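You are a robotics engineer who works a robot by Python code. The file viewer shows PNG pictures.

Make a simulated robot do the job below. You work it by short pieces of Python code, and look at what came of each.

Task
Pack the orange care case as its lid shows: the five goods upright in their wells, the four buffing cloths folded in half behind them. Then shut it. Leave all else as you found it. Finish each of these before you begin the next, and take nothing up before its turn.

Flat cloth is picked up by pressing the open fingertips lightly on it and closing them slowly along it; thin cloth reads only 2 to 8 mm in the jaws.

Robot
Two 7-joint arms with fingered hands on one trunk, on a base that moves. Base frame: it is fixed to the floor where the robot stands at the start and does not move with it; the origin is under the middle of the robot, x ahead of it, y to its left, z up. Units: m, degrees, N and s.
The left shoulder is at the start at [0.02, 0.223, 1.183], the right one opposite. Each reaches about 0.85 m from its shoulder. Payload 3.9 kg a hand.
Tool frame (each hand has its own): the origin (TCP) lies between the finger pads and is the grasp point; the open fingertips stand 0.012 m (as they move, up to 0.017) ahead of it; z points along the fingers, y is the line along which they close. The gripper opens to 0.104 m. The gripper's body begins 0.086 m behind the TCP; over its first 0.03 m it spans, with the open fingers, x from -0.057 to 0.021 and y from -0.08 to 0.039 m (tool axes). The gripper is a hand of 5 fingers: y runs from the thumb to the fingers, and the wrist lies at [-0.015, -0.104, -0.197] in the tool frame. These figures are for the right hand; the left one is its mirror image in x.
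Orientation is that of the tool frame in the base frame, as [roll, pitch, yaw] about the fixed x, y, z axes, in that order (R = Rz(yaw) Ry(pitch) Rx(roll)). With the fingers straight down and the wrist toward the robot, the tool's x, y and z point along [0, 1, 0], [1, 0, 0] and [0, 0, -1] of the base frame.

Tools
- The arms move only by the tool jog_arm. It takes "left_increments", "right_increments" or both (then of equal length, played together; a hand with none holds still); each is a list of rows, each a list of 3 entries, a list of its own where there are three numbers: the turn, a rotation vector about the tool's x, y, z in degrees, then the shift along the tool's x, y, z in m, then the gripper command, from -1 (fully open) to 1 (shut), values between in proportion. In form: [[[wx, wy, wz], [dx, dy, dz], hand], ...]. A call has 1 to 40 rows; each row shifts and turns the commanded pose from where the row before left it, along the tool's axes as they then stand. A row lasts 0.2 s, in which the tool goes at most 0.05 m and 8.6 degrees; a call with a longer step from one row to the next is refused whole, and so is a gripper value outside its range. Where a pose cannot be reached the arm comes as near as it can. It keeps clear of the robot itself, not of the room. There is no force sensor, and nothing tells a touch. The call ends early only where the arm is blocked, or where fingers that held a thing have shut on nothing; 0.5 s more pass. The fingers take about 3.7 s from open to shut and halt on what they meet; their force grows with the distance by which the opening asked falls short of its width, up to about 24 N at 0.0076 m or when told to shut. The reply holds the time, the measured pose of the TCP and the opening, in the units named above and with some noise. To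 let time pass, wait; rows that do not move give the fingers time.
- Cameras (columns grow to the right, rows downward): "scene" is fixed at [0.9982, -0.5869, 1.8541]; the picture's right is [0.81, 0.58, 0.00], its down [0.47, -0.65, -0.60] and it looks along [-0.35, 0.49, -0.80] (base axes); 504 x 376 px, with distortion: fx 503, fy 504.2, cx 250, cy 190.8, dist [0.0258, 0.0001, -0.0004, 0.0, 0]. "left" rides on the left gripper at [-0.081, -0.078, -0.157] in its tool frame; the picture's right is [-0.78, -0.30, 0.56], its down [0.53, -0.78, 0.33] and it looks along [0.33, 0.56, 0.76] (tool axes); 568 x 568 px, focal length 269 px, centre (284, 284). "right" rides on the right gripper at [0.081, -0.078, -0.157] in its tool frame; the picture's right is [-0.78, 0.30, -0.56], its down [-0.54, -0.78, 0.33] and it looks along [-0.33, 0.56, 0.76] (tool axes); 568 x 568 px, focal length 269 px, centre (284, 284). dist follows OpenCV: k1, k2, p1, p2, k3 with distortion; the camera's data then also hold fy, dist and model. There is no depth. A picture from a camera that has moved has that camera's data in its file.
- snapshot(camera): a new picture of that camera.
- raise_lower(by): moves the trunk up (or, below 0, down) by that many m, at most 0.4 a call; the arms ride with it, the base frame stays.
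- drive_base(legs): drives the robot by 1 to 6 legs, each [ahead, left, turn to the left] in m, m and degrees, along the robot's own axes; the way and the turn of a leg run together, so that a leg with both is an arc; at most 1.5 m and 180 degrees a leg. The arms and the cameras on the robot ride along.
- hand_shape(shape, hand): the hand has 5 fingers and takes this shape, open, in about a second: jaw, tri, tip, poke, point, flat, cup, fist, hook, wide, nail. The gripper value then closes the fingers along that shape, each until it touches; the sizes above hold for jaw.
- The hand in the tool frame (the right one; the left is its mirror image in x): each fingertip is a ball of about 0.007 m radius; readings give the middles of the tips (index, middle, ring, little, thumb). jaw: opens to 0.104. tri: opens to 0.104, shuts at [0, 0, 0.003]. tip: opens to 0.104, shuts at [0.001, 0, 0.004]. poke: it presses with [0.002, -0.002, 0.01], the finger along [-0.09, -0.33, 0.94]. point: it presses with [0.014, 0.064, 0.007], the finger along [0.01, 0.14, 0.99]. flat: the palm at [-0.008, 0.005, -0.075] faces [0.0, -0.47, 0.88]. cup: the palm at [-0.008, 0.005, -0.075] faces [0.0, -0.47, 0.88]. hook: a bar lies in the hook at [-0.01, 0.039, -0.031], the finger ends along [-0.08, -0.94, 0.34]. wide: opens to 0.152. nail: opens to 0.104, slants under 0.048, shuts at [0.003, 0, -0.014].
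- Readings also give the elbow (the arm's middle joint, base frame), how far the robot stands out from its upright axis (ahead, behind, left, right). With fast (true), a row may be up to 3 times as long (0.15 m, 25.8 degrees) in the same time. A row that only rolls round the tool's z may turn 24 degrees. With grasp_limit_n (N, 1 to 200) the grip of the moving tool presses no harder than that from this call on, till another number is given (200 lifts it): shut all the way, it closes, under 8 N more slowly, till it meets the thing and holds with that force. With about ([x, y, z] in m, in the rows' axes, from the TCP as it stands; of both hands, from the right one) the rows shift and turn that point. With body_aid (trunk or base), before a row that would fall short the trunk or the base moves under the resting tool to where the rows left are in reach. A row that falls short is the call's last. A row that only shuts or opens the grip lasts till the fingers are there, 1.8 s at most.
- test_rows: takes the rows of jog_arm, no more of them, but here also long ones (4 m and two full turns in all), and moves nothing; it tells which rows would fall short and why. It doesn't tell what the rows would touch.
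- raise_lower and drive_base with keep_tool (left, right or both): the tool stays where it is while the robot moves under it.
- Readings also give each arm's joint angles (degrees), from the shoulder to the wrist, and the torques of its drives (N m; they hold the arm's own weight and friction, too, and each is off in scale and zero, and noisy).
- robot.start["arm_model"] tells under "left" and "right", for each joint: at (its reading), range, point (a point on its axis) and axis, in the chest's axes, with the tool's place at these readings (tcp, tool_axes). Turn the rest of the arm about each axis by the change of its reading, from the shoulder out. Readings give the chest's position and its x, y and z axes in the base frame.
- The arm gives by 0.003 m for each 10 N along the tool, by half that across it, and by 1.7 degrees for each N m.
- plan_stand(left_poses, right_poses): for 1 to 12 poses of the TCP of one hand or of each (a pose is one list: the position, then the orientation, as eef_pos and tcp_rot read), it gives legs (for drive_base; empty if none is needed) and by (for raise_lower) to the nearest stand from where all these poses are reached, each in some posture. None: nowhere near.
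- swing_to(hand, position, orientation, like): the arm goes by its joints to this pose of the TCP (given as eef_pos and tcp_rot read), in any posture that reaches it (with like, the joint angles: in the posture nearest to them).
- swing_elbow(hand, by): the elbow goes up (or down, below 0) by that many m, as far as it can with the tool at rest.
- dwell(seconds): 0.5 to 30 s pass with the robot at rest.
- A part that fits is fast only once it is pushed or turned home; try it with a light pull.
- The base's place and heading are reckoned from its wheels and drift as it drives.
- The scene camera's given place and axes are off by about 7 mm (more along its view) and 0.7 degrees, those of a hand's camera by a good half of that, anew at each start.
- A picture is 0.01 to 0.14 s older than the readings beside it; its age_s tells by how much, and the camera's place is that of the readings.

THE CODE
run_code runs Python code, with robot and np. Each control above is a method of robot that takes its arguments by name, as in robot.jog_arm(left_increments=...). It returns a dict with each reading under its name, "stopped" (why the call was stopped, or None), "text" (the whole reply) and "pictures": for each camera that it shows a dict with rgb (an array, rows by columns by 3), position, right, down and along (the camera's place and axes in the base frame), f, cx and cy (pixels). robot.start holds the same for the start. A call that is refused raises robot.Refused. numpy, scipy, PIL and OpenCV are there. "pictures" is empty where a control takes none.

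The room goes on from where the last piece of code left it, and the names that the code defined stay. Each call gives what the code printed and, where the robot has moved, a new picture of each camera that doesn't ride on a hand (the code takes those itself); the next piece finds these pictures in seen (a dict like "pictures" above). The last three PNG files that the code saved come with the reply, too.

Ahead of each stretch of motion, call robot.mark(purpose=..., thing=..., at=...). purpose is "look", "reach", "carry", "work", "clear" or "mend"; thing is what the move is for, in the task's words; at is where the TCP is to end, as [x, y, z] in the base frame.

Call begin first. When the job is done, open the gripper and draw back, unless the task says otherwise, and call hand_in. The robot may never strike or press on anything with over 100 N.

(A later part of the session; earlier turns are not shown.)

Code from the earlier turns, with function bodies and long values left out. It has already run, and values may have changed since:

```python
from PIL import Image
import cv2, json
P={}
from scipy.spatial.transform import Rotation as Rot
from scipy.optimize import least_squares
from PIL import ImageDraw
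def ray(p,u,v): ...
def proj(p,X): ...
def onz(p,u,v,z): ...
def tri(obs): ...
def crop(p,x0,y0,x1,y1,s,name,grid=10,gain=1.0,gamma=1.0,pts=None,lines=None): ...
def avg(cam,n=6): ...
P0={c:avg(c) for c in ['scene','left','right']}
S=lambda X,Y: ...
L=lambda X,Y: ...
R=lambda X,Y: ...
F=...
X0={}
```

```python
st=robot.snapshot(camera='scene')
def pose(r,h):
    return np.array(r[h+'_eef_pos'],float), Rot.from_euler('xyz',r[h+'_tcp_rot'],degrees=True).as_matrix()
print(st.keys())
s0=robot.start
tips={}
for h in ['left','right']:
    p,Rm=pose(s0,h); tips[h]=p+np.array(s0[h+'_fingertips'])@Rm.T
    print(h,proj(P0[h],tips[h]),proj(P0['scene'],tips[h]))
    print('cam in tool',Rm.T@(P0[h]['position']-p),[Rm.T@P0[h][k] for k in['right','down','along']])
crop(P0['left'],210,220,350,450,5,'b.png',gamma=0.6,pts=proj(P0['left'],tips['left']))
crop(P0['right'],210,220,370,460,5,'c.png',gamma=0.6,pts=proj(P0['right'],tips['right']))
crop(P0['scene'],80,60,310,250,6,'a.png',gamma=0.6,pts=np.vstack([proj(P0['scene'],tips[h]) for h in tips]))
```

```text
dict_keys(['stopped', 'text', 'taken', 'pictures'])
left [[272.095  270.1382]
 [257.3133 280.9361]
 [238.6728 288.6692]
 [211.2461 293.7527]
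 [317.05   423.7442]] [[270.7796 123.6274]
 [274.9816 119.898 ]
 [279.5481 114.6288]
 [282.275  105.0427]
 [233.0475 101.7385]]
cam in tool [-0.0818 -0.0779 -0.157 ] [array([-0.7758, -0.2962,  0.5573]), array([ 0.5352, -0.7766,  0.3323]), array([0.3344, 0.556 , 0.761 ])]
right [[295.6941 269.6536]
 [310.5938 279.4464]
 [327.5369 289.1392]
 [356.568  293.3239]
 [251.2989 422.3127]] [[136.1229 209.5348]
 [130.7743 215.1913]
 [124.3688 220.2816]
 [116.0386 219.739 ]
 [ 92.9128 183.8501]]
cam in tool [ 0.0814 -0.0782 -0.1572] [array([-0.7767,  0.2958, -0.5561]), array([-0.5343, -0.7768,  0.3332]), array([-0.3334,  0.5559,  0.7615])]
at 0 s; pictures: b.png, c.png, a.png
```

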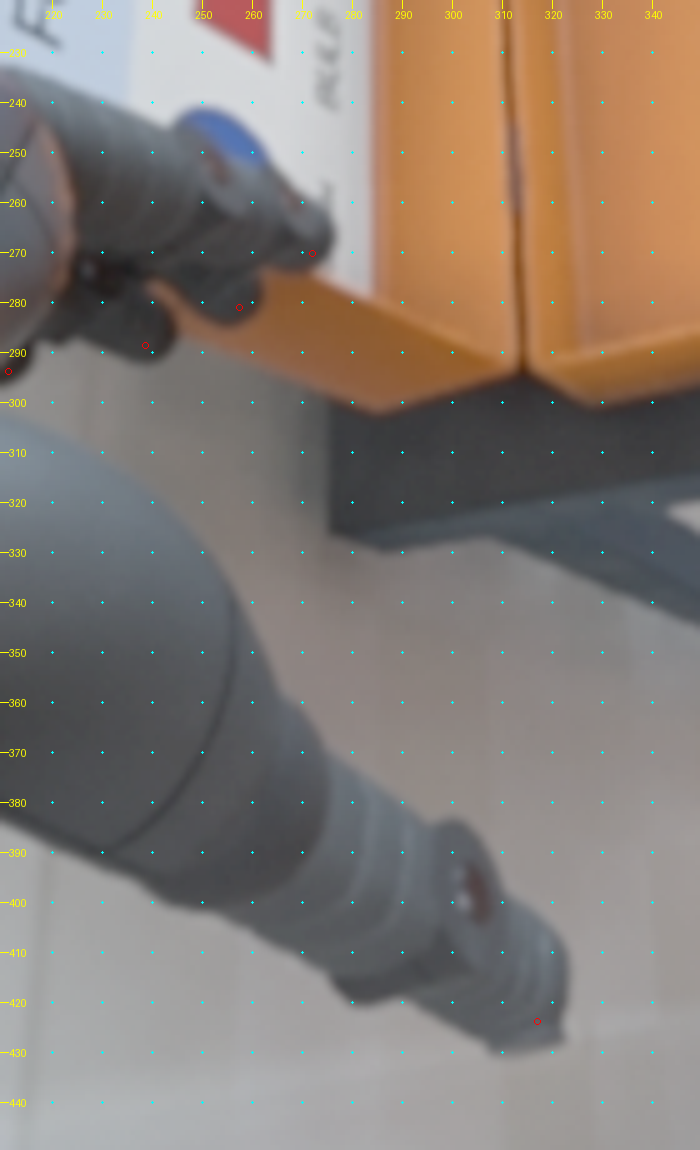

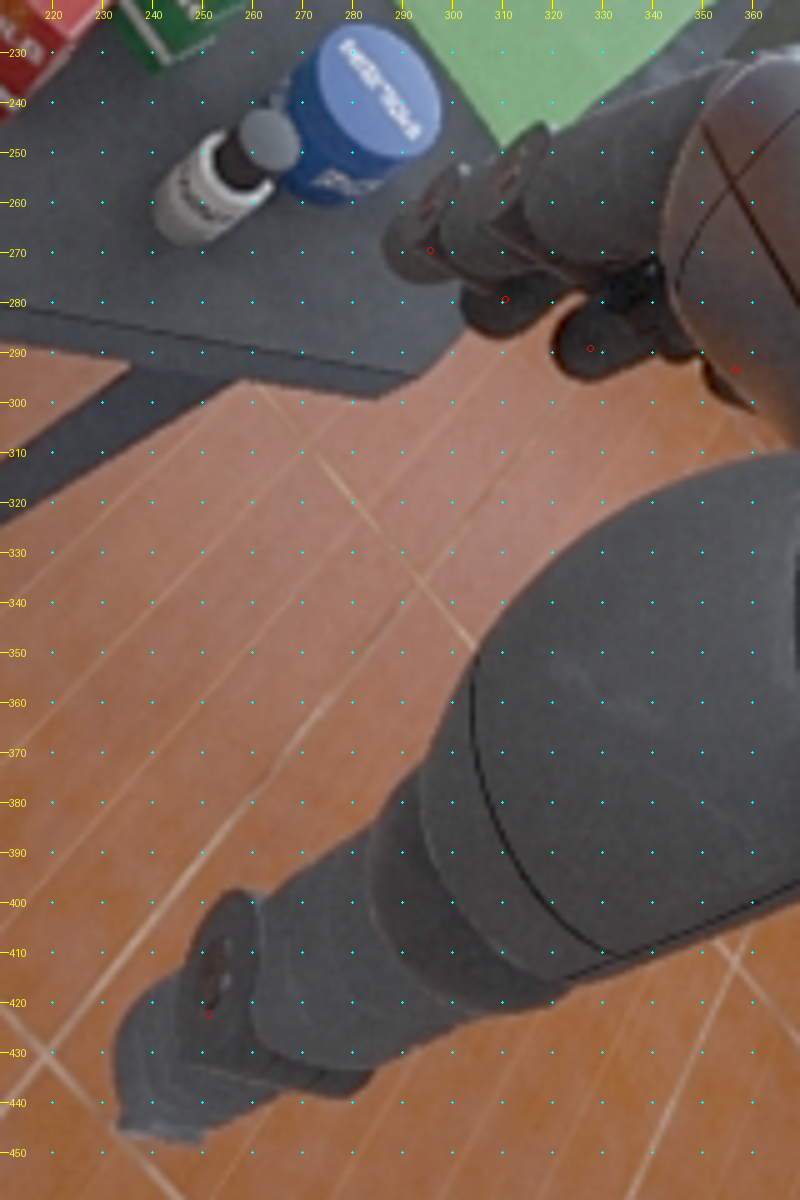

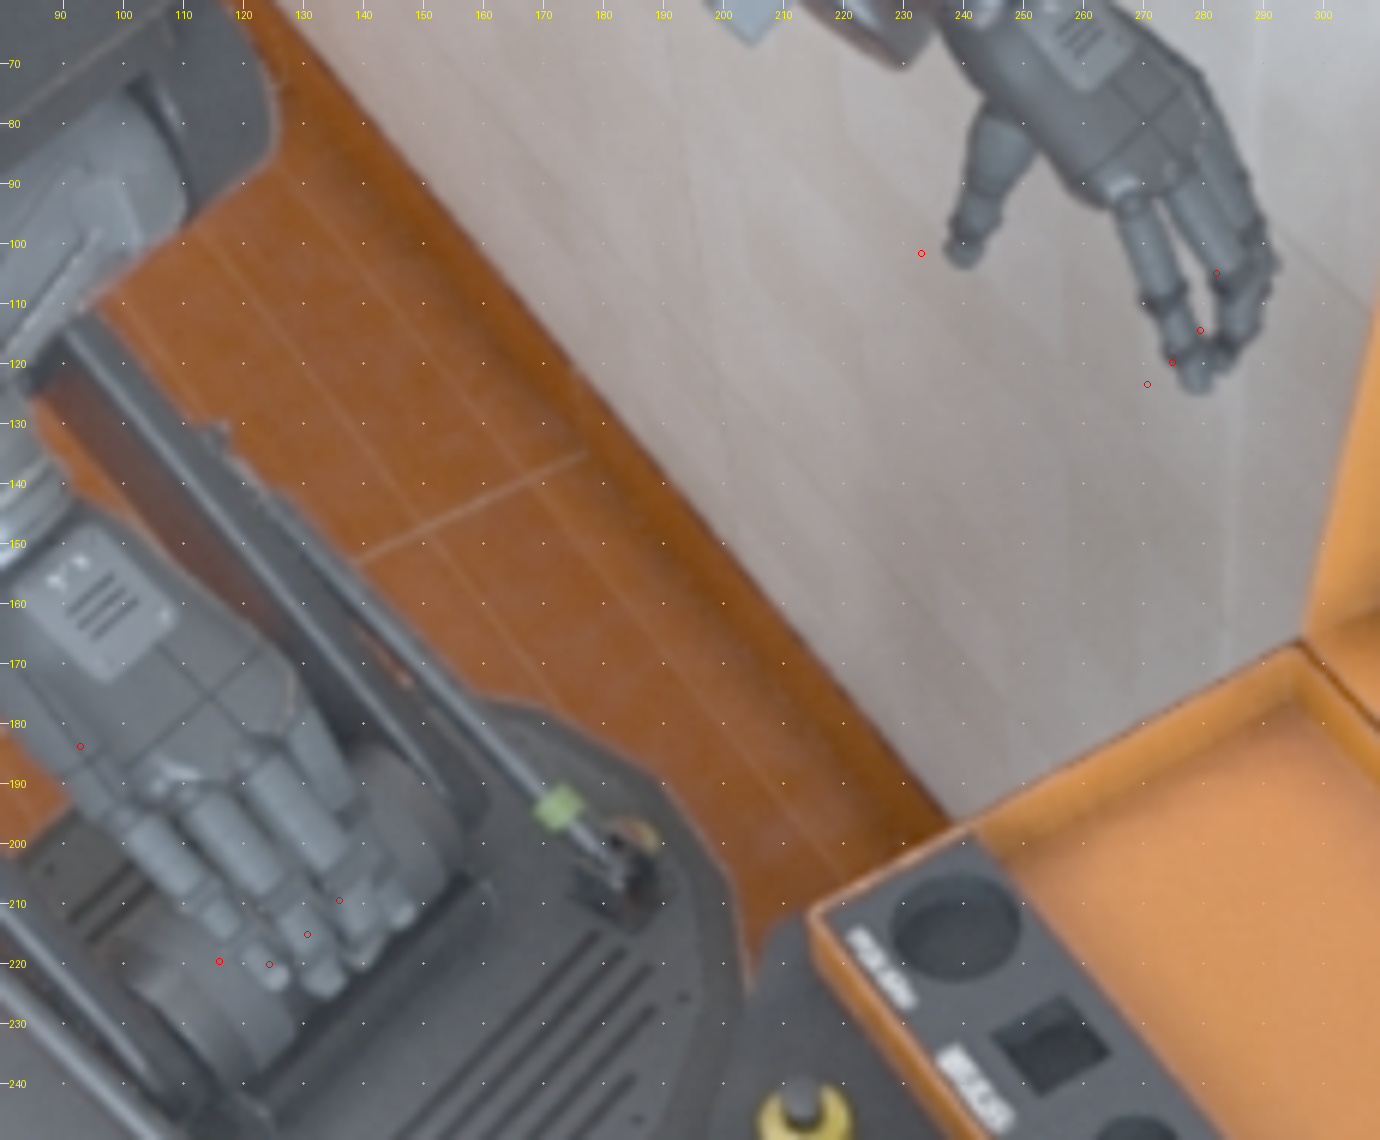

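```python
# general bundle adjustment: camera mount offsets (in camera axes) + base drift per stand + points
def camR(p): return np.stack([p['right'],p['down'],p['along']],1)
def corr(p,d,base=None):
    q=dict(p); Rc=camR(p)
    pos=np.array(p['position'])+Rc@d[:3]; Rn=Rc@Rot.from_rotvec(d[3:]).as_matrix()
    if base is not None:
        b,c=base; Rz=Rot.from_euler('z',b[2]).as_matrix(); c=np.array([c[0],c[1],0])
        pos=Rz@(pos-c)+c+[b[0],b[1],0]; Rn=Rz@Rn
    q['position']=pos; q['right'],q['down'],q['along']=Rn.T
    return q
for c in P0: P0[c]['cam']=c; P0[c]['stand']=0
S2=lambda X,Y:(P0['scene'],280+X/4-.5,70+Y/4-.5)
L2=lambda X,Y:(P0['left'],90+X/4-.5,0+Y/4-.5)
R2=lambda X,Y:(P0['right'],130+X/5-.5,0+Y/5-.5)
for k in ['bulb1','bulb2']: F.pop(k,None)
F['bulb1b']=[S(336,558),R(826,558),L(1105,275)]
F['bulb1b']=[S(336,558),R(826,558)]
F['bulb2b']=[S(402,613),R(893,497),L(1105,275)]
F['bulb2b']=[S(402,613),R(893,497)]
F['lidTL']=[S2(140,80),L2(148,822)]
F['lidTR']=[S2(520,412),L2(368,48)]
F['lidTLb']=[S2(212,55),L2(50,918)]
F['lid_y']=[S2(318,452),L2(672,766)]
F['lid_r']=[S2(258,395),L2(667,878)]
F['lid_g']=[S2(377,508),L2(678,670)]
F['caseBR']=[S2(374,716),L(158,498),R2(170,240)]
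F['caseBL']=[S(755,48),L(186,1092)]
F['purpBR']=[S2(814,1054),L(66,277),R2(526,191)]
F['pinkBL']=[S2(874,1100),L(58,250),R2(558,183)]
F['foamL']=[S(428,233),L(745,956),R(50,371)]
F['foamR']=[S(868,754),L(547,287),R(925,147)]
F['pinkBR']=[L(71,30),R2(830,217)]
F['tabBR']=[L(37,58),R2(806,177)]
known=[(P0['left'],268,267,tips['left'][0]),(P0['left'],254.5,277,tips['left'][1]),(P0['left'],237,285,tips['left'][2]),(P0['left'],314,420,tips['left'][4]),
(P0['right'],293.5,268.5,tips['right'][0]),(P0['right'],309.5,279.5,tips['right'][1]),(P0['right'],327.5,288,tips['right'][2]),(P0['right'],242,436,tips['right'][4]),
(P0['scene'],279,122.5,tips['left'][0]),(P0['scene'],240,101.5,tips['left'][4]),(P0['scene'],146,211,tips['right'][0]),(P0['scene'],133.5,222.5,tips['right'][2]),(P0['scene'],125,221.5,tips['right'][3])]
level=[['bw_fp','bw_bp','bw_bo','bw_fo','pw_fo','pw_bo','pw_bp','pw_fp','polw','oilw','paintw'],['caseFL','caseFR','caseBR','caseBL'],['purpBR','pinkBL','pinkBR','tabBR','tabcorner','tabcorner2']]
CAMS=['scene','left','right']
stands={0:(0,0)}
def BA(F,known,level,verbose=True,sig=0.7,init=None):
    ks=list(F); 
    sts=[s for s in stands if s!=0]
    def unpack(x):
        D={c:x[6*i:6*i+6] for i,c in enumerate(CAMS)}
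        B={s:x[18+3*i:21+3*i] for i,s in enumerate(sts)}
        o=18+3*len(sts)
        return D,B,{k:x[o+3*i:o+3*i+3] for i,k in enumerate(ks)}
    def cp(p,D,B,cache):
        if id(p) not in cache:
            b=None
            if p['cam']!='scene' and p['stand']!=0: b=(B[p['stand']],stands[p['stand']])
            cache[id(p)]=corr(p,D[p['cam']],b)
        return cache[id(p)]
    def res(x):
        D,B,X=unpack(x); cache={}; r=[]
        for k in ks:
            for p,u,v in F[k]: r+=list((proj(cp(p,D,B,cache),X[k])-[u,v])/sig)
        for p,u,v,Y in known:
            q=corr(p,D[p['cam']])
            r+=list((proj(q,Y)-[u,v])/(1.0 if p['cam']=='scene' else 2.0))
        for g in level:
            z=np.array([X[k][2] for k in g if k in X]); r+=list((z-z.mean())/0.001)
        for c in CAMS:
            f=1 if c=='scene' else 0.7
            r+=list(D[c][:3]/(0.007*f))+list(D[c][3:]/np.radians(0.7*f))
        for s in sts: r+=list(B[s]/[0.02,0.02,0.03])
        return np.array(r)
    x0=np.concatenate([np.zeros(18+3*len(sts))]+[tri(F[k])[0] for k in ks])
    sol=least_squares(res,x0,loss='soft_l1',x_scale=0.01)
    D,B,X=unpack(sol.x); cache={}
    if verbose:
        for c in CAMS: print(c,D[c][:3]*1000,np.degrees(D[c][3:]))
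        print(B)
        for k in ks: print(k,X[k],[list(np.round(proj(cp(p,D,B,cache),X[k])-[u,v],1)) for p,u,v in F[k]])
        for p,u,v,Y in known: print(p['cam'],np.round(proj(corr(p,D[p['cam']]),Y)-[u,v],1),end='; ')
    return D,B,X
np.set_printoptions(legacy='1.25')
D,B,X=BA(F,known,level)
```

```text
scene [-4.4261  1.7777  8.7816] [ 0.0426 -0.7515  0.9463]
left [ 1.4166  2.5432 -4.1104] [ 0.0644  0.2257 -0.241 ]
right [ 1.8644 -0.672   8.1946] [-0.1989  0.168  -0.2679]
{}
bw_fp [ 0.5939 -0.0832  0.835 ] [[0.3, 0.3], [0.2, -0.1], [-0.3, -0.1]]
bw_bp [ 0.6063 -0.0504  0.8347] [[0.3, -0.3], [0.3, 0.0], [0.1, -0.3]]
bw_bo [ 0.6377 -0.0625  0.8351] [[0.3, 0.2], [0.2, -0.1], [-0.3, -0.0]]
bw_fo [ 0.6257 -0.0955  0.835 ] [[-0.1, -0.0], [-0.2, -0.2], [-0.2, 0.2]]
pw_fo [ 0.7015 -0.1303  0.835 ] [[0.4, -0.1], [0.1, -0.1], [-0.1, 0.1]]
pw_bo [ 0.7177 -0.0861  0.835 ] [[0.1, -0.1], [0.1, 0.1], [0.2, -0.1]]
pw_bp [ 0.7397 -0.0945  0.8351] [[0.1, 0.1], [0.1, -0.0], [-0.2, -0.0]]
pw_fp [ 0.7229 -0.1385  0.835 ] [[0.1, -0.0], [0.1, -0.0], [-0.1, -0.0]]
polw [ 0.5506 -0.0492  0.8354] [[-0.5, -0.4], [-0.5, 0.2], [0.4, 0.4]]
oilw [ 0.67   -0.0934  0.835 ] [[-0.0, -0.2], [-0.2, -0.0], [0.1, 0.2]]
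paintw [ 0.7667 -0.1297  0.8352] [[0.1, -0.1], [0.1, 0.2], [0.2, -0.0]]
caseFL [ 0.5002 -0.0777  0.835 ] [[0.2, -0.0], [-0.1, 0.3], [0.4, 0.3]]
caseFR [ 0.7749 -0.18    0.8343] [[-0.4, -0.1], [-0.5, 0.0], [0.4, 0.3]]
bulb1b [ 0.598  -0.1631  0.8567] [[-0.2, 0.2], [-0.1, -0.1]]
bulb2b [ 0.6321 -0.168   0.8564] [[-0.3, 0.3], [-0.1, -0.2]]
bulb3b [ 0.6267 -0.2015  0.8572] [[-0.4, 0.2], [-0.1, -0.2]]
bulb4b [ 0.5929 -0.1962  0.8572] [[0.3, -0.2], [0.1, 0.2]]
patch1 [ 0.6647 -0.1897  0.856 ] [[-0.0, 0.2], [-0.1, -0.2], [0.1, 0.0]]
patch2 [ 0.6824 -0.1971  0.8589] [[0.5, 0.6], [-0.7, -1.2], [0.7, 0.1]]
patch3 [ 0.6615 -0.2393  0.8613] [[0.3, -0.2], [0.1, 0.2]]
patch4 [ 0.6462 -0.2319  0.8569] [[0.5, -0.3], [0.2, 0.3]]
pol [ 0.6643 -0.2937  0.8447] [[0.1, -0.0], [0.0, 0.1]]
oil [ 0.5602 -0.1591  0.8602] [[-0.1, 0.1], [-0.0, -0.1]]
paint [ 0.6046 -0.262   0.8596] [[0.2, -0.1], [0.1, 0.2]]
tabcorner [ 0.472  -0.0757  0.7998] [[-0.9, 1.0], [-0.2, -0.3]]
tabcorner2 [ 0.6067 -0.3705  0.7993] [[0.4, -0.6], [0.9, 0.2]]
lidTL [0.5986 0.1891 1.0792] [[-0.0, 0.2], [-0.1, 0.0]]
lidTR [0.8736 0.0872 1.08  ] [[-0.1, 0.2], [-0.2, 0.0]]
lidTLb [0.6182 0.2368 1.0733] [[0.0, -0.2], [0.1, -0.0]]
lid_y [0.7607 0.1525 0.8986] [[0.0, -0.0], [0.0, -0.0]]
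lid_r [0.7102 0.1712 0.8986] [[0.1, -0.1], [0.1, -0.0]]
lid_g [0.8081 0.1344 0.8985] [[-0.2, 0.2], [-0.2, 0.0]]
caseBR [0.8609 0.0489 0.8336] [[-0.8, 0.1], [-0.4, -0.3], [0.0, -0.2]]
caseBL [0.5859 0.1536 0.8343] [[0.1, -0.1], [0.1, -0.0]]
purpBR [1.1412 0.0175 0.8001] [[-0.0, 0.2], [-0.0, 0.2], [-0.1, 0.1]]
pinkBL [1.1746 0.0119 0.7998] [[-0.1, -0.0], [-0.2, 0.4], [0.6, 0.1]]
foamL [ 0.5287 -0.006   0.8332] [[0.9, 0.1], [0.1, -0.3], [-0.3, 0.2]]
foamR [ 0.799  -0.1073  0.8336] [[-0.2, 0.1], [-0.1, 0.0], [0.0, -0.1]]
pinkBR [ 1.4006 -0.0863  0.7999] [[-0.1, 0.2], [0.2, 0.1]]
tabBR [ 1.4137 -0.06    0.7996] [[0.0, -0.3], [-0.3, -0.1]]
left [1.6 0.6]; left [0.6 1.2]; left [-0.3  0.8]; left [-1.8 -3.6]; right [-0.4  0.6]; right [-1.  -0.2]; right [-1.4  1.4]; right [ 2.8 -6.3]; scene [-0.7 -0.2]; scene [-0.1 -0.5]; scene [-1.4 -0.1]; scene [-0.5 -0.6]; scene [-0.3 -0. ];
at 0 s; pictures: none, as the robot has not moved
```

```python
ang=np.arctan2(*(X['caseFR']-X['caseFL'])[[1,0]]); print(np.degrees(ang),np.degrees(np.arctan2(*(X['paintw']-X['polw'])[[1,0]])))
TA=np.radians(-20.4); TO=np.array([0.5002,-0.0777,0.0])
RT=Rot.from_euler('z',TA).as_matrix()
toT=lambda P:(np.array(P)-TO)@RT
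frT=lambda Q:np.array(Q)@RT.T+TO
def C(p):
    b=None
    if p['cam']!='scene' and p['stand']!=0: b=(B[p['stand']],stands[p['stand']])
    return corr(p,D[p['cam']],b)
def top(p,u0,u1,v0,v1,z,name=None,ppm=1000,grid=0.05,gamma=0.7,polys=None):
    W=int(round((u1-u0)*ppm));H=int(round((v1-v0)*ppm))
    uu,vv=np.meshgrid(u0+(np.arange(W)+.5)/ppm,v1-(np.arange(H)+.5)/ppm)
    Q=frT(np.stack([uu.ravel(),vv.ravel(),np.full(uu.size,z)],1))
    q=C(p); m=proj(q,Q); 
    m[((Q-q['position'])@q['along'])<0.02]=-10
    m=m.reshape(H,W,2).astype(np.float32)
    a=cv2.remap(p['rgb'],m[...,0],m[...,1],cv2.INTER_CUBIC)
    if name is None: return a
    im=Image.fromarray((255*(a/255.)**gamma).astype(np.uint8)); d=ImageDraw.Draw(im)
    for u in np.arange(np.ceil(u0/grid-1e-6)*grid,u1,grid):
        x=(u-u0)*ppm; d.text((x-10,2),f'{u:.2f}',fill='yellow')
        for v in np.arange(np.ceil(v0/grid-1e-6)*grid,v1,grid):
            y=(v1-v)*ppm; d.line([x-2,y,x+2,y],fill='cyan'); d.line([x,y-2,x,y+2],fill='cyan')
    for v in np.arange(np.ceil(v0/grid-1e-6)*grid,v1,grid): d.text((2,(v1-v)*ppm-5),f'{v:.2f}',fill='yellow')
    if polys is not None:
        for pl in polys: d.line([((a_-u0)*ppm,(v1-b_)*ppm) for a_,b_ in list(pl)+[pl[0]]],fill='white')
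    im.save(name); return im
for k in X: print(k,toT(X[k]))
top(P0['scene'],-0.15,1.0,-0.4,0.45,0.8,'a.png',1100);top(P0['right'],-0.15,1.0,-0.4,0.45,0.8,'b.png',1100);top(P0['left'],-0.15,1.0,-0.4,0.45,0.8,'c.png',1100)
print('robot',toT([0,0,0]),'cam',toT(P0['scene']['position']))
```

```text
-20.429173825024755 -20.420858083755203
bw_fp [0.0897 0.0275 0.835 ]
bw_bp [0.0899 0.0626 0.8347]
bw_bo [0.1236 0.0622 0.8351]
bw_fo [0.1238 0.0271 0.835 ]
pw_fo [0.207  0.0209 0.835 ]
pw_bo [0.2068 0.0679 0.835 ]
pw_bp [0.2303 0.0677 0.8351]
pw_fp [0.23   0.0206 0.835 ]
polw [0.0373 0.0443 0.8354]
oilw [0.1646 0.0445 0.835 ]
paintw [0.2679 0.0442 0.8352]
caseFL [-0.     0.     0.835]
caseFR [ 0.2931 -0.0001  0.8343]
bulb1b [ 0.1214 -0.046   0.8567]
bulb2b [ 0.1551 -0.0387  0.8564]
bulb3b [ 0.1617 -0.0719  0.8572]
bulb4b [ 0.1282 -0.0787  0.8572]
patch1 [ 0.1933 -0.0476  0.856 ]
patch2 [ 0.2124 -0.0484  0.8589]
patch3 [ 0.2075 -0.0952  0.8613]
patch4 [ 0.1906 -0.0936  0.8569]
pol [ 0.2291 -0.1453  0.8447]
oil [ 0.0846 -0.0554  0.8602]
paint [ 0.1621 -0.1364  0.8596]
tabcorner [-0.0272 -0.008   0.7998]
tabcorner2 [ 0.2019 -0.2374  0.7993]
lidTL [-0.0007  0.2844  1.0792]
lidTR [0.2925 0.2847 1.08  ]
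lidTLb [0.001  0.3359 1.0733]
lid_y [0.1639 0.3066 0.8986]
lid_r [0.11   0.3065 0.8986]
lid_g [0.2147 0.3061 0.8985]
caseBR [0.2939 0.2444 0.8336]
caseBL [-0.0003  0.2466  0.8343]
purpBR [0.5676 0.3127 0.8001]
pinkBL [0.6009 0.3191 0.7998]
foamL [0.0017 0.0771 0.8332]
foamR [0.2904 0.0764 0.8336]
pinkBR [0.8469 0.3058 0.7999]
tabBR [0.8501 0.335  0.7996]
robot [-0.4959 -0.1015  0.    ] cam [ 0.6443 -0.3037  1.8541]
at 0 s; pictures: a.png, b.png, c.png
```

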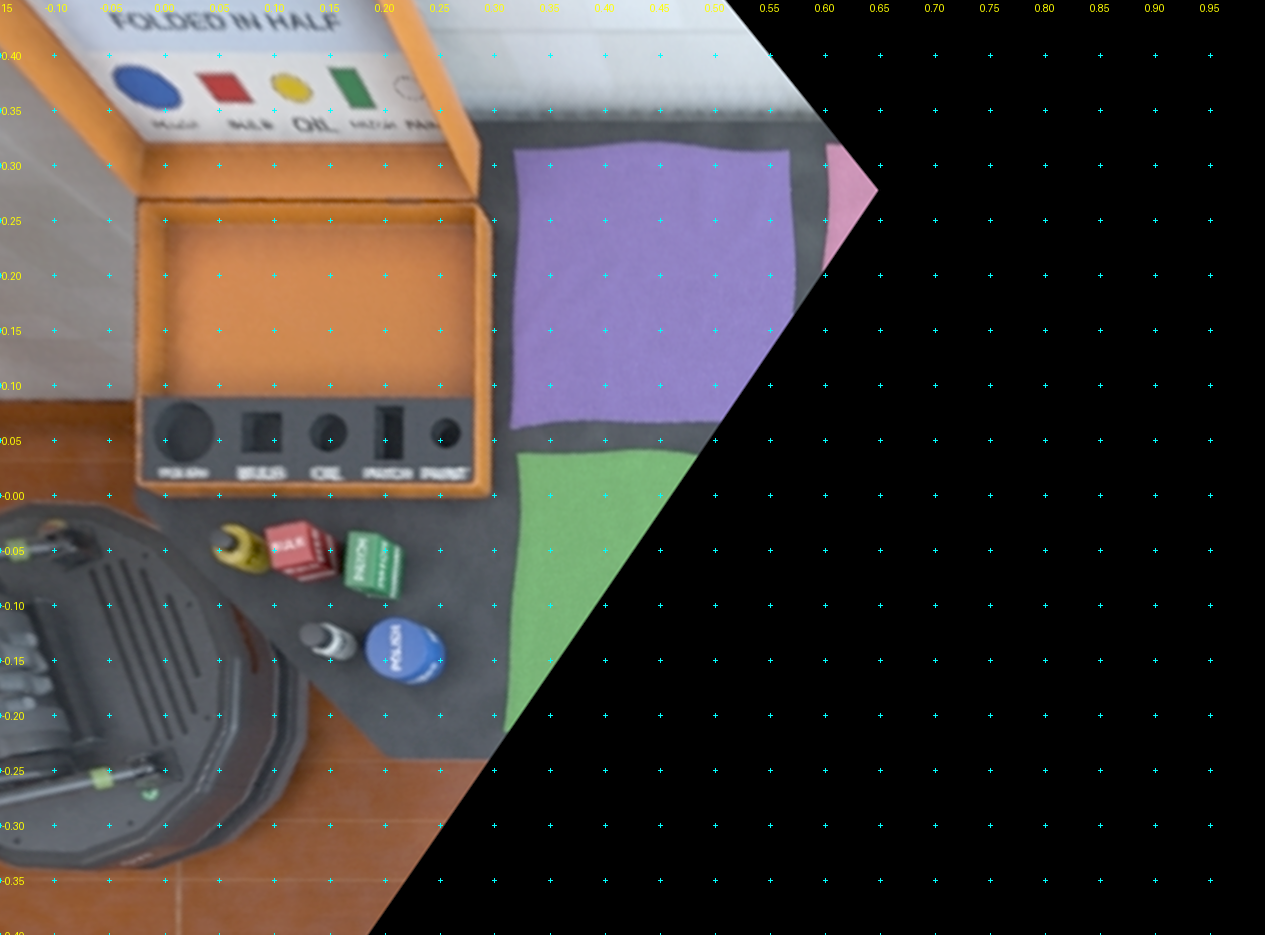

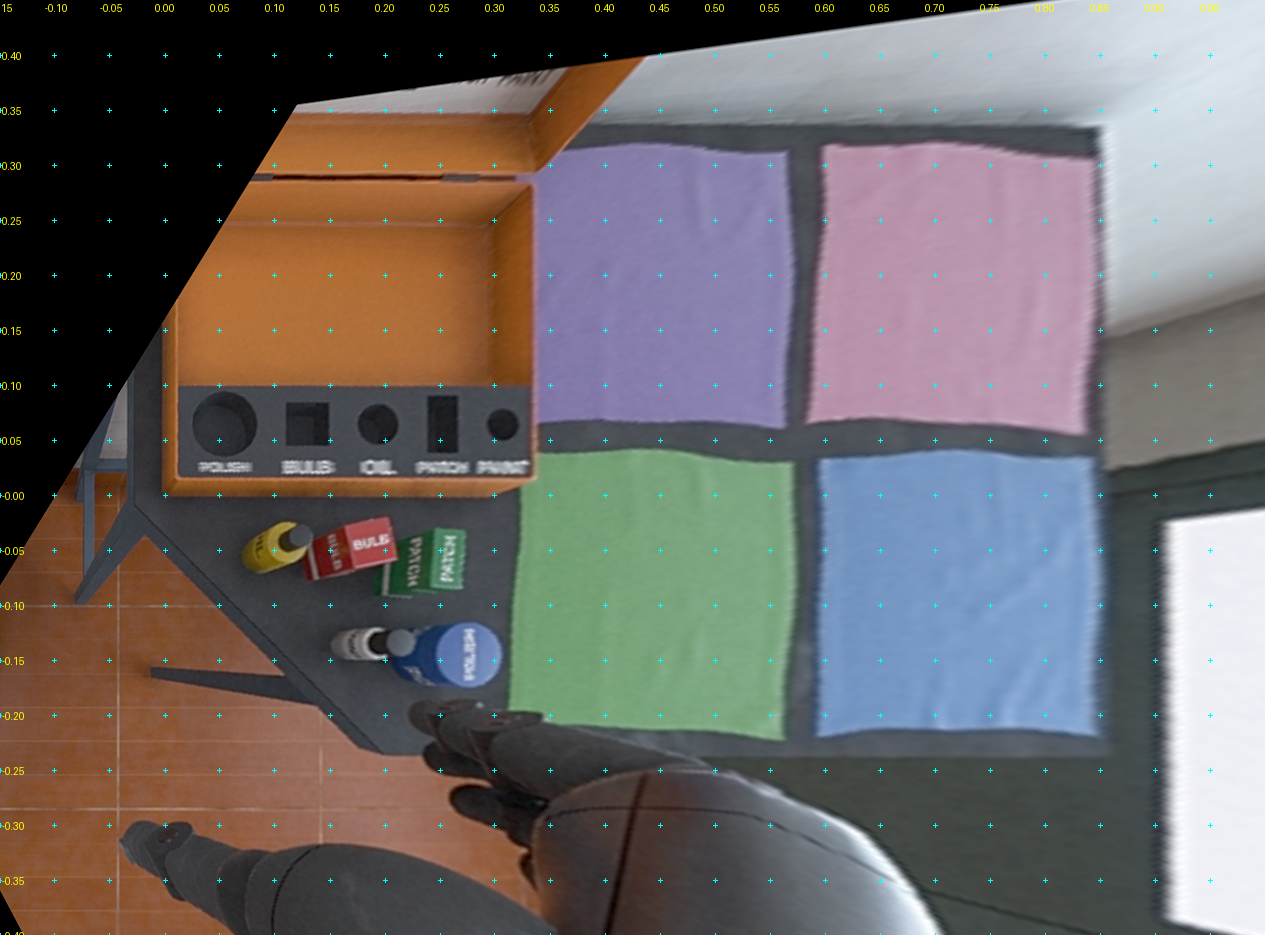

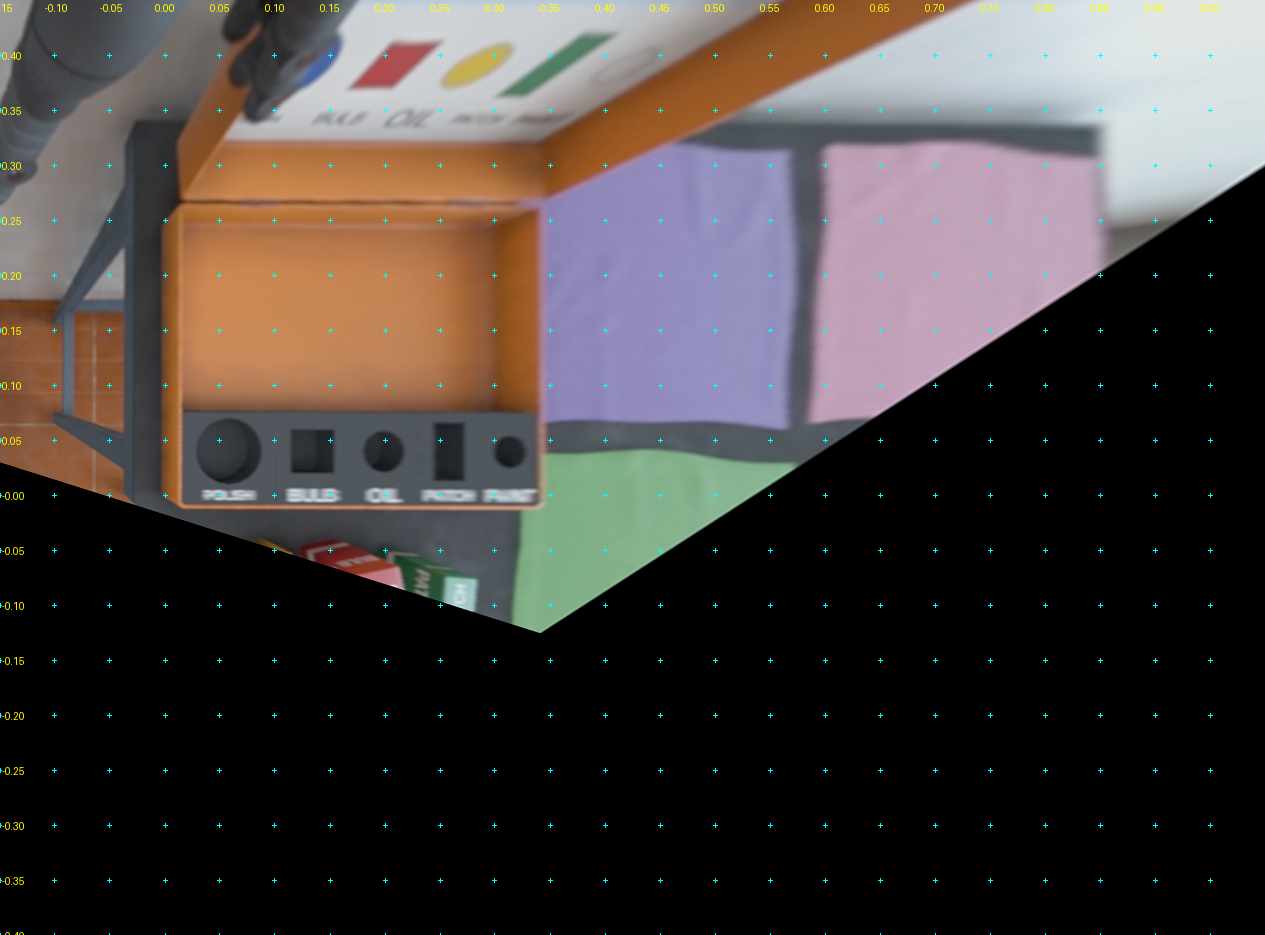

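```python
top(P0['right'],-1.2,2.2,-1.8,0.6,0.0,'b.png',380,grid=0.2);top(P0['scene'],-1.2,1.0,-1.2,0.6,0.0,'a.png',500,grid=0.2)
print('leg2 foot',toT(onz(C(P0['right']),174,342,0)),'leg1 foot',toT(onz(C(P0['right']),87,340,0)),toT(onz(C(P0['left']),493,358,0)))
q=C(P0['scene'])
for uv in [(203,220),(197,257),(180,278),(135,283),(90,275),(68,245),(72,220),(160,177),(188,188)]:
    print(uv,[onz(q,*uv,z)[:2] for z in (0.15,0.25)])
print(tri([(q,*( (201,208))),(C(P0['left']),530,446)]))
crop(P0['scene'],0,0,240,330,4,'c.png',gamma=0.6,grid=20)
```

```text
leg2 foot [ 0.2096 -0.1885  0.    ] leg1 foot [-0.0014  0.0134  0.    ] [-0.0092  0.0173  0.    ]
(203, 220) [array([0.1502, 0.2087]), array([0.1999, 0.1618])]
(197, 257) [array([0.2381, 0.0619]), array([0.2826, 0.0237])]
(180, 278) [array([ 0.2422, -0.044 ]), array([ 0.2864, -0.076 ])]
(135, 283) [array([ 0.1175, -0.1555]), array([ 0.169 , -0.1809])]
(90, 275) [array([-0.0454, -0.228 ]), array([ 0.0158, -0.2491])]
(68, 245) [array([-0.2133, -0.1852]), array([-0.1423, -0.2088])]
(72, 220) [array([-0.2894, -0.0948]), array([-0.2139, -0.1238])]
(160, 177) [array([-0.143 ,  0.2773]), array([-0.0761,  0.2264])]
(188, 188) [array([-0.0045,  0.3   ]), array([0.0542, 0.2478])]
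(array([0.3304, 0.0353, 0.5833]), [array([-0.8, -0.1]), array([-2.3, -1.3])])
at 0 s; pictures: b.png, a.png, c.png
```

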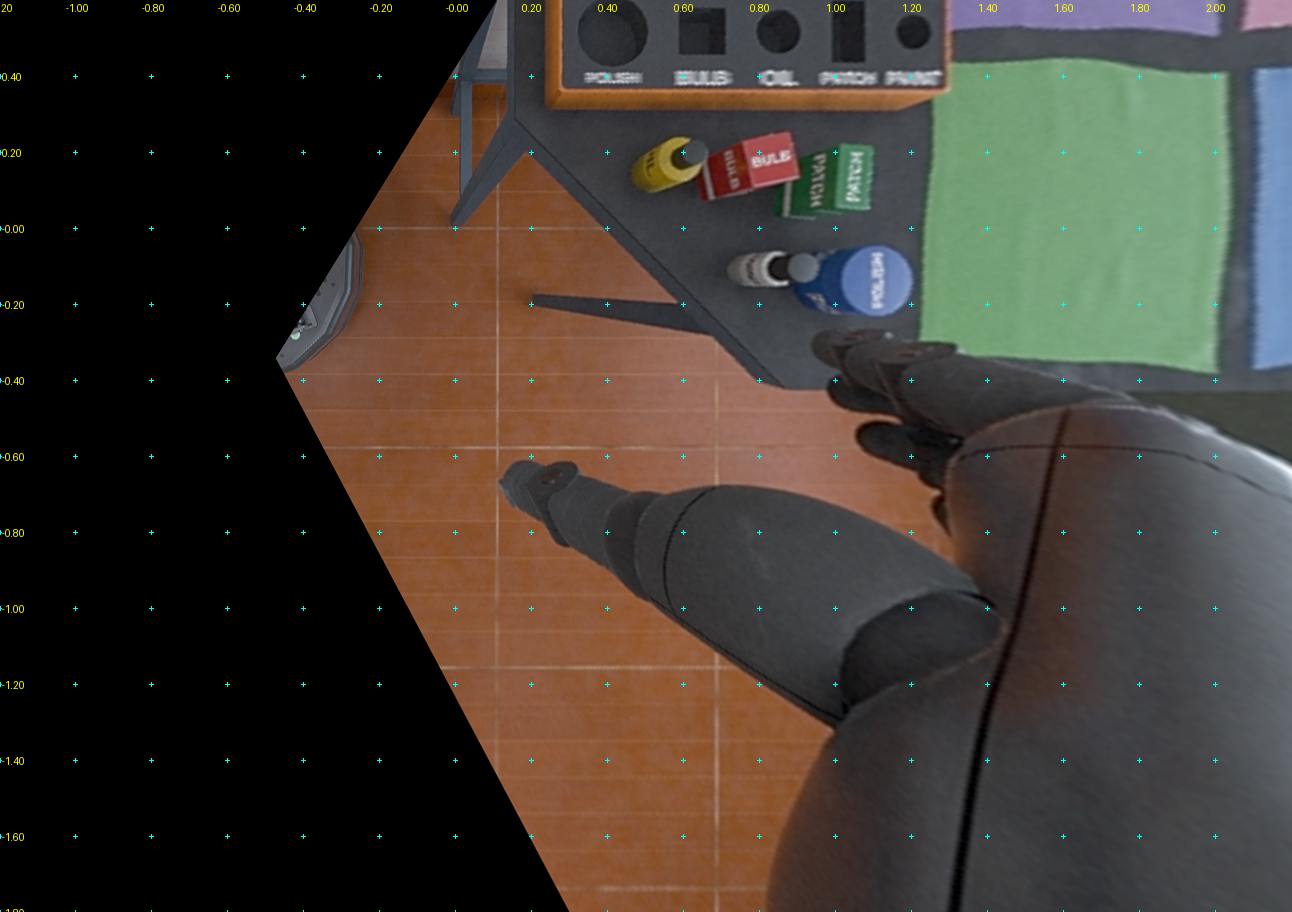

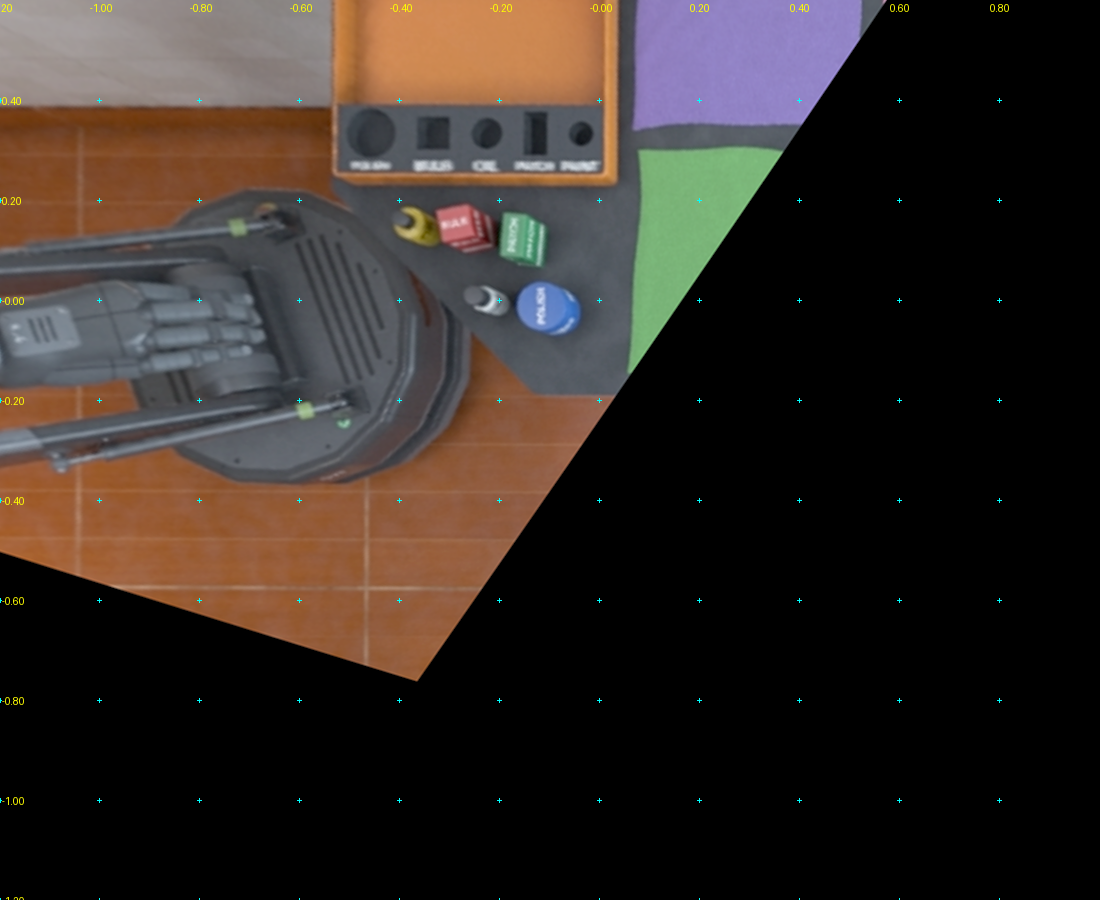

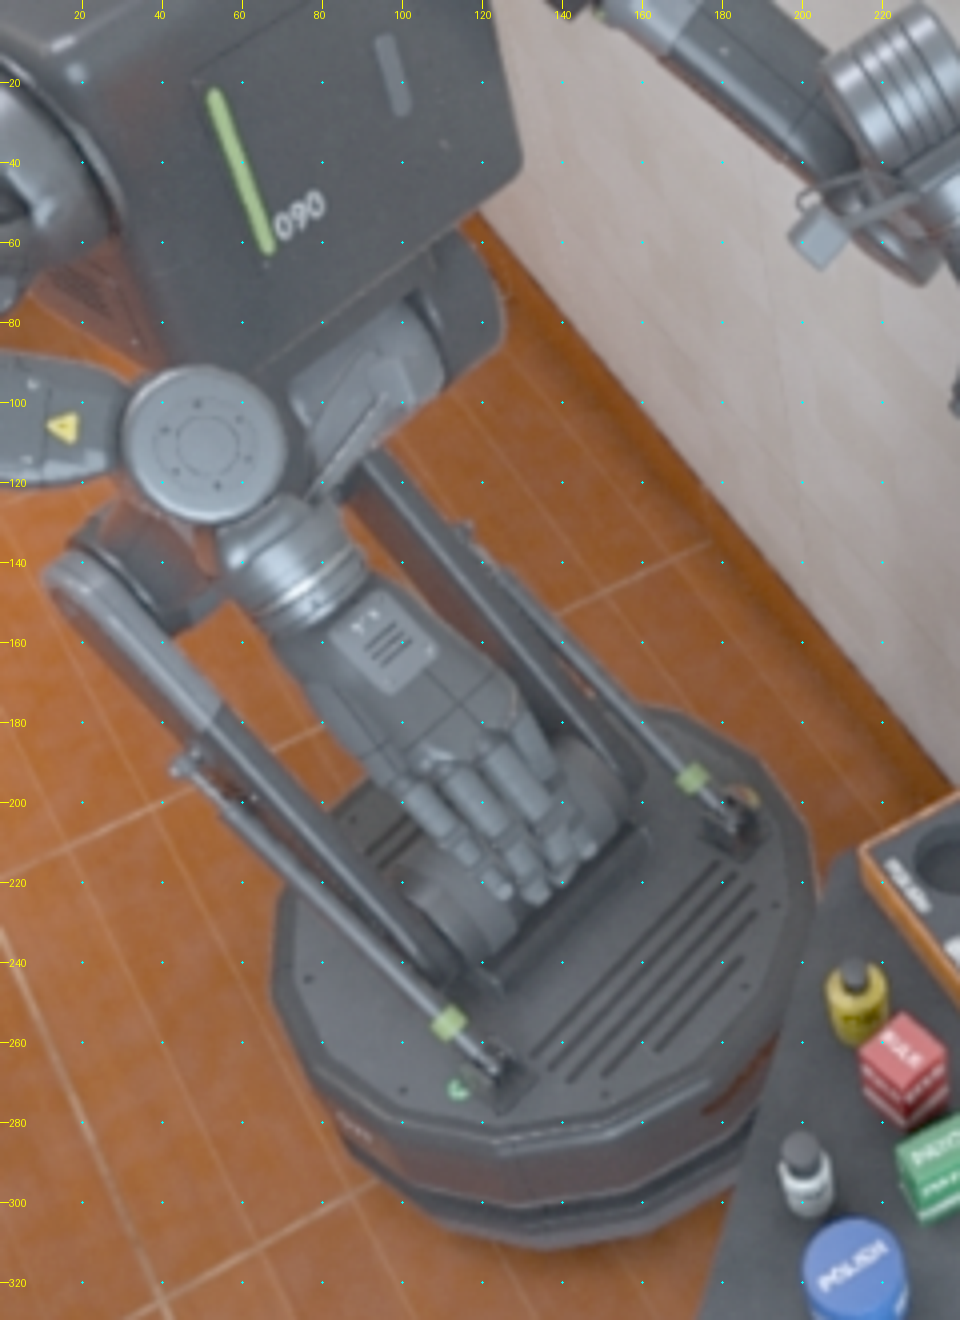

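```python
import inspect
LAST=dict(robot.start)
def upd(r):
    global LAST
    if 'right_eef_pos' in r: LAST=r
    return r
def Rdown(head,yaw=0,tilt=0,roll=0):
    # head: heading (deg, base frame) of tool y; tilt>0: fingertips point forward; roll about the heading axis
    R0=np.array([[0,1,0],[1,0,0],[0,0,-1]],float).T
    return Rot.from_euler('z',head+yaw,degrees=True).as_matrix()@Rot.from_euler('x',roll,degrees=True).as_matrix()@Rot.from_euler('y',-tilt,degrees=True).as_matrix()@R0
def rowto(p,Rm,p2,R2,g):
    return [[float(a) for a in np.degrees(Rot.from_matrix(Rm.T@R2).as_rotvec())],[float(a) for a in Rm.T@(p2-p)],float(g)]
def eul(Rm): return [float(a) for a in Rot.from_matrix(Rm).as_euler('xyz',degrees=True)]
def testpose(h,poses):
    p,Rm=pose(LAST,h); rows=[]
    for p2,R2 in poses:
        p2=np.array(p2,float); rows.append(rowto(p,Rm,p2,R2,-1)); p,Rm=p2,R2
    r=robot.test_rows(**{h+'_increments':rows}); return r['text']
for tgt,t in [([0.365,-0.08,0.835],0),([0.555,0.113,0.85],0),([0.735,-0.08,0.81],0),([0.735,-0.08,0.81],20),([0.735,-0.08,0.81],35),([0.70,-0.08,0.81],0)]:
    print(tgt,t,testpose('right',[(tgt,Rdown(0,0,t))]))
for x in (0.7,0.75,0.8,0.9):
    r=robot.plan_stand(right_poses=[[x,-0.09,0.81]+eul(Rdown(0))],left_poses=[[x,0.09,0.81]+eul(Rdown(0))]); print(x,r['text'])
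```

```text
[0.365, -0.08, 0.835] 0 right hand would fall short: row 1 (row 1: joint 1, 2 at its end (1 is at the shoulder); short by 0.081 m and 0.0 degrees; another posture of the arm reaches the last pose; with body_aid the robot looks for a place from which the rows are in reach)
right fingertips at the last pose, as now bent (base frame): [[0.422, -0.073, 0.833], [0.423, -0.09, 0.832], [0.423, -0.107, 0.836], [0.421, -0.122, 0.855], [0.305, -0.079, 0.834]]
[0.555, 0.113, 0.85] 0 right hand would fall short: row 1 (row 1: joint 1, 2 at its end (1 is at the shoulder); short by 0.26 m and 0.0 degrees; the last pose is in reach with the trunk moved by 0.05 m; with body_aid the robot looks for a place from which the rows are in reach)
right fingertips at the last pose, as now bent (base frame): [[0.612, 0.12, 0.848], [0.613, 0.103, 0.847], [0.613, 0.086, 0.851], [0.611, 0.071, 0.87], [0.495, 0.114, 0.849]]
[0.735, -0.08, 0.81] 0 right hand would fall short: row 1 (row 1: joint 1, 2 at its end (1 is at the shoulder); short by 0.229 m and 0.0 degrees; the last pose is in reach with the trunk moved by -0.15 m; with body_aid the robot looks for a place from which the rows are in reach)
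right fingertips at the last pose, as now bent (base frame): [[0.792, -0.073, 0.808], [0.793, -0.09, 0.807], [0.793, -0.107, 0.811], [0.791, -0.122, 0.83], [0.675, -0.079, 0.809]]
[0.735, -0.08, 0.81] 20 right hand would fall short: row 1 (row 1: joint 1, 2 at its end (1 is at the shoulder); short by 0.224 m and 11.0 degrees; another posture of the arm reaches the last pose; with body_aid the robot looks for a place from which the rows are in reach)
right fingertips at the last pose, as now bent (base frame): [[0.79, -0.073, 0.828], [0.791, -0.09, 0.828], [0.79, -0.107, 0.832], [0.781, -0.122, 0.849], [0.68, -0.079, 0.789]]
[0.735, -0.08, 0.81] 35 right hand would fall short: row 1 (row 1: joint 1, 2 at its end (1 is at the shoulder); short by 0.225 m and 19.0 degrees; another posture of the arm reaches the last pose; with body_aid the robot looks for a place from which the rows are in reach)
right fingertips at the last pose, as now bent (base frame): [[0.783, -0.073, 0.842], [0.785, -0.09, 0.842], [0.783, -0.107, 0.845], [0.77, -0.122, 0.86], [0.687, -0.079, 0.776]]
[0.7, -0.08, 0.81] 0 right hand would fall short: row 1 (row 1: joint 1, 2 at its end (1 is at the shoulder); short by 0.206 m and 0.0 degrees; another posture of the arm reaches the last pose; with body_aid the robot looks for a place from which the rows are in reach)
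right fingertips at the last pose, as now bent (base frame): [[0.757, -0.073, 0.808], [0.758, -0.09, 0.807], [0.758, -0.107, 0.811], [0.756, -0.122, 0.83], [0.64, -0.079, 0.809]]
0.7 legs: [[0.075, 0.0, 0.0]]
by: -0.1
0.75 legs: [[0.075, 0.0, 0.0]]
by: -0.2
0.8 legs: [[0.15, 0.0, 0.0]]
by: -0.2
0.9 legs: [[0.225, 0.075, 0.0]]
by: -0.2
at 0 s; pictures: scene
```

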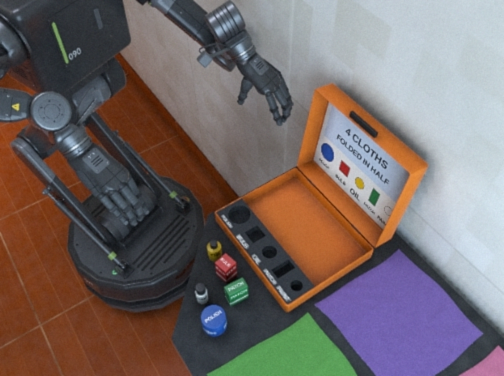

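```python
AM=robot.start['arm_model']
def rodr(a,t):
    K=np.array([[0,-a[2],a[1]],[a[2],0,-a[0]],[-a[1],a[0],0]]); return np.eye(3)+np.sin(t)*K+(1-np.cos(t))*K@K
AX={h:[np.array(a)/np.linalg.norm(a) for a in AM[h]['axis']] for h in AM}
def fk(h,q,full=False):
    m=AM[h]; Rc=np.eye(3); t=np.zeros(3); pts=[]; axs=[]
    for i in range(7):
        pt=np.array(m['point'][i]); pts.append(Rc@pt+t); axs.append(Rc@AX[h][i])
        Ri=rodr(AX[h][i],np.radians(q[i]-m['at'][i])); t=Rc@(pt-Ri@pt)+t; Rc=Rc@Ri
    p=Rc@np.array(m['tcp'])+t; Rm=Rc@np.array(m['tool_axes']).T
    return (p,Rm,np.array(pts),np.array(axs)) if full else (p,Rm)
def chest(r): return np.array(r['chest position']),np.array(r['chest axes']).T
cp0,cR0=chest(robot.start)
for h in AM:
    p,Rm=fk(h,AM[h]['at']); print(h,cp0+cR0@p,robot.start[h+'_eef_pos'])
def ik(h,p,Rm,q0,ch=(cp0,cR0),w=0.02,n=200):
    pc=ch[1].T@(np.array(p)-ch[0]); Rc=ch[1].T@Rm
    rg=np.array(AM[h]['range']); mid=rg.mean(1); half=(rg[:,1]-rg[:,0])/2
    q=np.array(q0,float)
    for it in range(n):
        p1,R1,pts,axs=fk(h,q,True)
        e=np.r_[pc-p1,0.3*Rot.from_matrix(Rc@R1.T).as_rotvec()]
        J=np.vstack([np.cross(axs,p1-pts).T,0.3*axs.T])
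        Ji=J.T@np.linalg.inv(J@J.T+1e-4*np.eye(6))
        g=-((q-mid)/half)**5*w*5
        dq=Ji@e+(np.eye(7)-np.linalg.pinv(J)@J)@g
        dq*=min(1,0.2/max(1e-9,np.abs(dq).max()))
        q=np.clip(q+np.degrees(dq),rg[:,0]+1,rg[:,1]-1)
    p1,R1,pts,axs=fk(h,q,True)
    return q,np.linalg.norm(pc-p1),np.degrees(np.linalg.norm(Rot.from_matrix(Rc@R1.T).as_rotvec())),ch[0]+ch[1]@pts[3]
qm=np.array(AM['left']['at'])*[1,1,-1,1,-1,-1,-1]
print(fk('right',qm),fk('left',AM['left']['at']))
print(AM['right']['at'])
rng=np.random.default_rng(0)
for tgt in [[0.365,-0.08,0.835],[0.555,0.113,0.85],[0.66,-0.08,0.81]]:
    print(tgt); out=[]
    for i in range(14):
        rg=np.array(AM['right']['range']); q0=rng.uniform(rg[:,0],rg[:,1])*0.7
        q,e,ea,el=ik('right',tgt,Rdown(0),q0,n=120)
        if e<0.002 and ea<1 and not any(np.abs(q-o).max()<10 for o in out): out.append(q); print('  ',q.round(0),el)
```

```text
left [0.4816 0.1417 0.9929] [0.4824, 0.1409, 0.992]
right [ 0.413  -0.2536  1.0241] [0.4137, -0.2544, 1.0229]
(array([ 0.1907, -0.2467,  0.0922]), array([[ 0.5836,  0.0257, -0.8116],
       [ 0.5602,  0.7109,  0.4253],
       [ 0.5879, -0.7028,  0.4005]])) (array([ 0.5073,  0.1426, -0.1736]), array([[-0.0003,  0.9995,  0.0309],
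       [ 1.    ,  0.0004, -0.0037],
       [-0.0037,  0.0309, -0.9995]]))
[-26.41, 128.13, 24.3, 131.6, 68.58, -46.43, 79.44]
[0.365, -0.08, 0.835]
   [  5.   4. -31. 128. -14. -97.  27.] [ 0.0571 -0.2354  0.857 ]
   [  82.   32. -113.  128. -151.   84.  -71.] [ 0.3018 -0.3803  1.1254]
   [ 45.  34. -74. 128.  15. -97.  78.] [ 0.2155 -0.3899  0.979 ]
   [ 59.  36. -89. 128.  21. -93.  90.] [ 0.2524 -0.3979  1.0314]
[0.555, 0.113, 0.85]
   [ 62.  -7. -71.  64.  20. -79.  66.] [ 0.3042 -0.1668  1.0295]
   [ 71.  -5. -84.  64.  32. -75.  74.] [ 0.3233 -0.1762  1.0676]
[0.66, -0.08, 0.81]
   [ 64.  12. -68.  55.  33. -58.  47.] [ 0.3104 -0.2704  1.0384]
   [ 55.   5. -44.  55.  16. -64.  35.] [ 0.2893 -0.2393  0.9966]
at 0 s; pictures: none, as the robot has not moved
```

```python
def leg_to(xy,head):
    x,y,h=LAST['robot x, y, heading']; th=np.radians(head-h); hh=np.radians(h)
    d=np.array([[np.cos(hh),np.sin(hh)],[-np.sin(hh),np.cos(hh)]])@(np.array(xy[:2])-[x,y])
    V=np.eye(2) if abs(th)<1e-5 else np.array([[np.sin(th),-(1-np.cos(th))],[1-np.cos(th),np.sin(th)]])/th
    a,l=np.linalg.solve(V,d); return [float(a),float(l),float(np.degrees(th))]
HEAD=90+np.degrees(TA)
tg=frT([0.15,-0.51,0]); lg=leg_to(tg,HEAD); print(tg,lg)
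robot.mark(purpose='reach',thing='the five goods in front of the care case',at=[float(a) for a in frT([0.404,-0.097,1.023])])
r=upd(robot.drive_base(legs=[lg])); print(r['text'])
stands[1]=tuple(r['robot x, y, heading'][:2]); STAND=1
def shot(c,n=5):
    p=avg(c,n); p['cam']=c; p['stand']=STAND; return p
P1={c:shot(c) for c in ['scene','left','right']}
for c in ['left','right']: crop(P1[c],0,0,568,568,2,c+'.png',grid=50,gamma=0.8)
```

```text
[ 0.463 -0.608  0.   ] [0.03458201346781535, -0.8130450676241289, 69.39999999999999]
t: 4.9
left_eef_pos: [0.4958, -0.1226, 0.9919]
left_tcp_rot: [-179.7, 0.1, 158.9]
left_finger_gap: 0.1036
left_shape: jaw
left_fingertips: [[-0.0058, 0.0577, 0.0032], [0.0112, 0.0584, 0.0041], [0.0285, 0.0598, -0.0005], [0.0431, 0.0568, -0.019], [0.0, -0.0595, 0.0015]]
left_joint angles: [45.1, 17.6, -26.8, 116.9, 20.3, -113.3, 34.6]
left_joint torques: [13.34, 1.44, 3.65, 3.4, -0.24, 0.49, -0.23]
left_elbow: [0.252, -0.279, 0.965]
right_eef_pos: [0.8397, -0.3296, 1.023]
right_tcp_rot: [-179.7, -0.1, 158.8]
right_finger_gap: 0.1036
right_shape: jaw
right_fingertips: [[0.0059, 0.0579, 0.0033], [-0.0104, 0.0588, 0.0033], [-0.0277, 0.0588, 0.0005], [-0.0432, 0.057, -0.0188], [0.0, -0.059, 0.0014]]
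right_joint angles: [-26.5, 128.3, 24.4, 131.6, 68.7, -46.4, 79.5]
right_joint torques: [9.93, 6.3, 5.58, -3.42, -0.68, 0.15, 0.01]
right_elbow: [0.946, -0.67, 1.358]
trunk travel left (down, up): [-0.298, 0.093]
robot x, y, heading: [0.4562, -0.6238, 68.7]
stands out: [0.56, 0.37, 0.38, 0.55]
chest position: [0.4472, -0.6421, 1.1834]
chest axes: [[0.3612, 0.9319, -0.0338], [-0.9324, 0.3614, -0.0001], [0.0121, 0.0315, 0.9994]]
cut short: leg 1
at 5 s; pictures: scene, left.png, right.png
```

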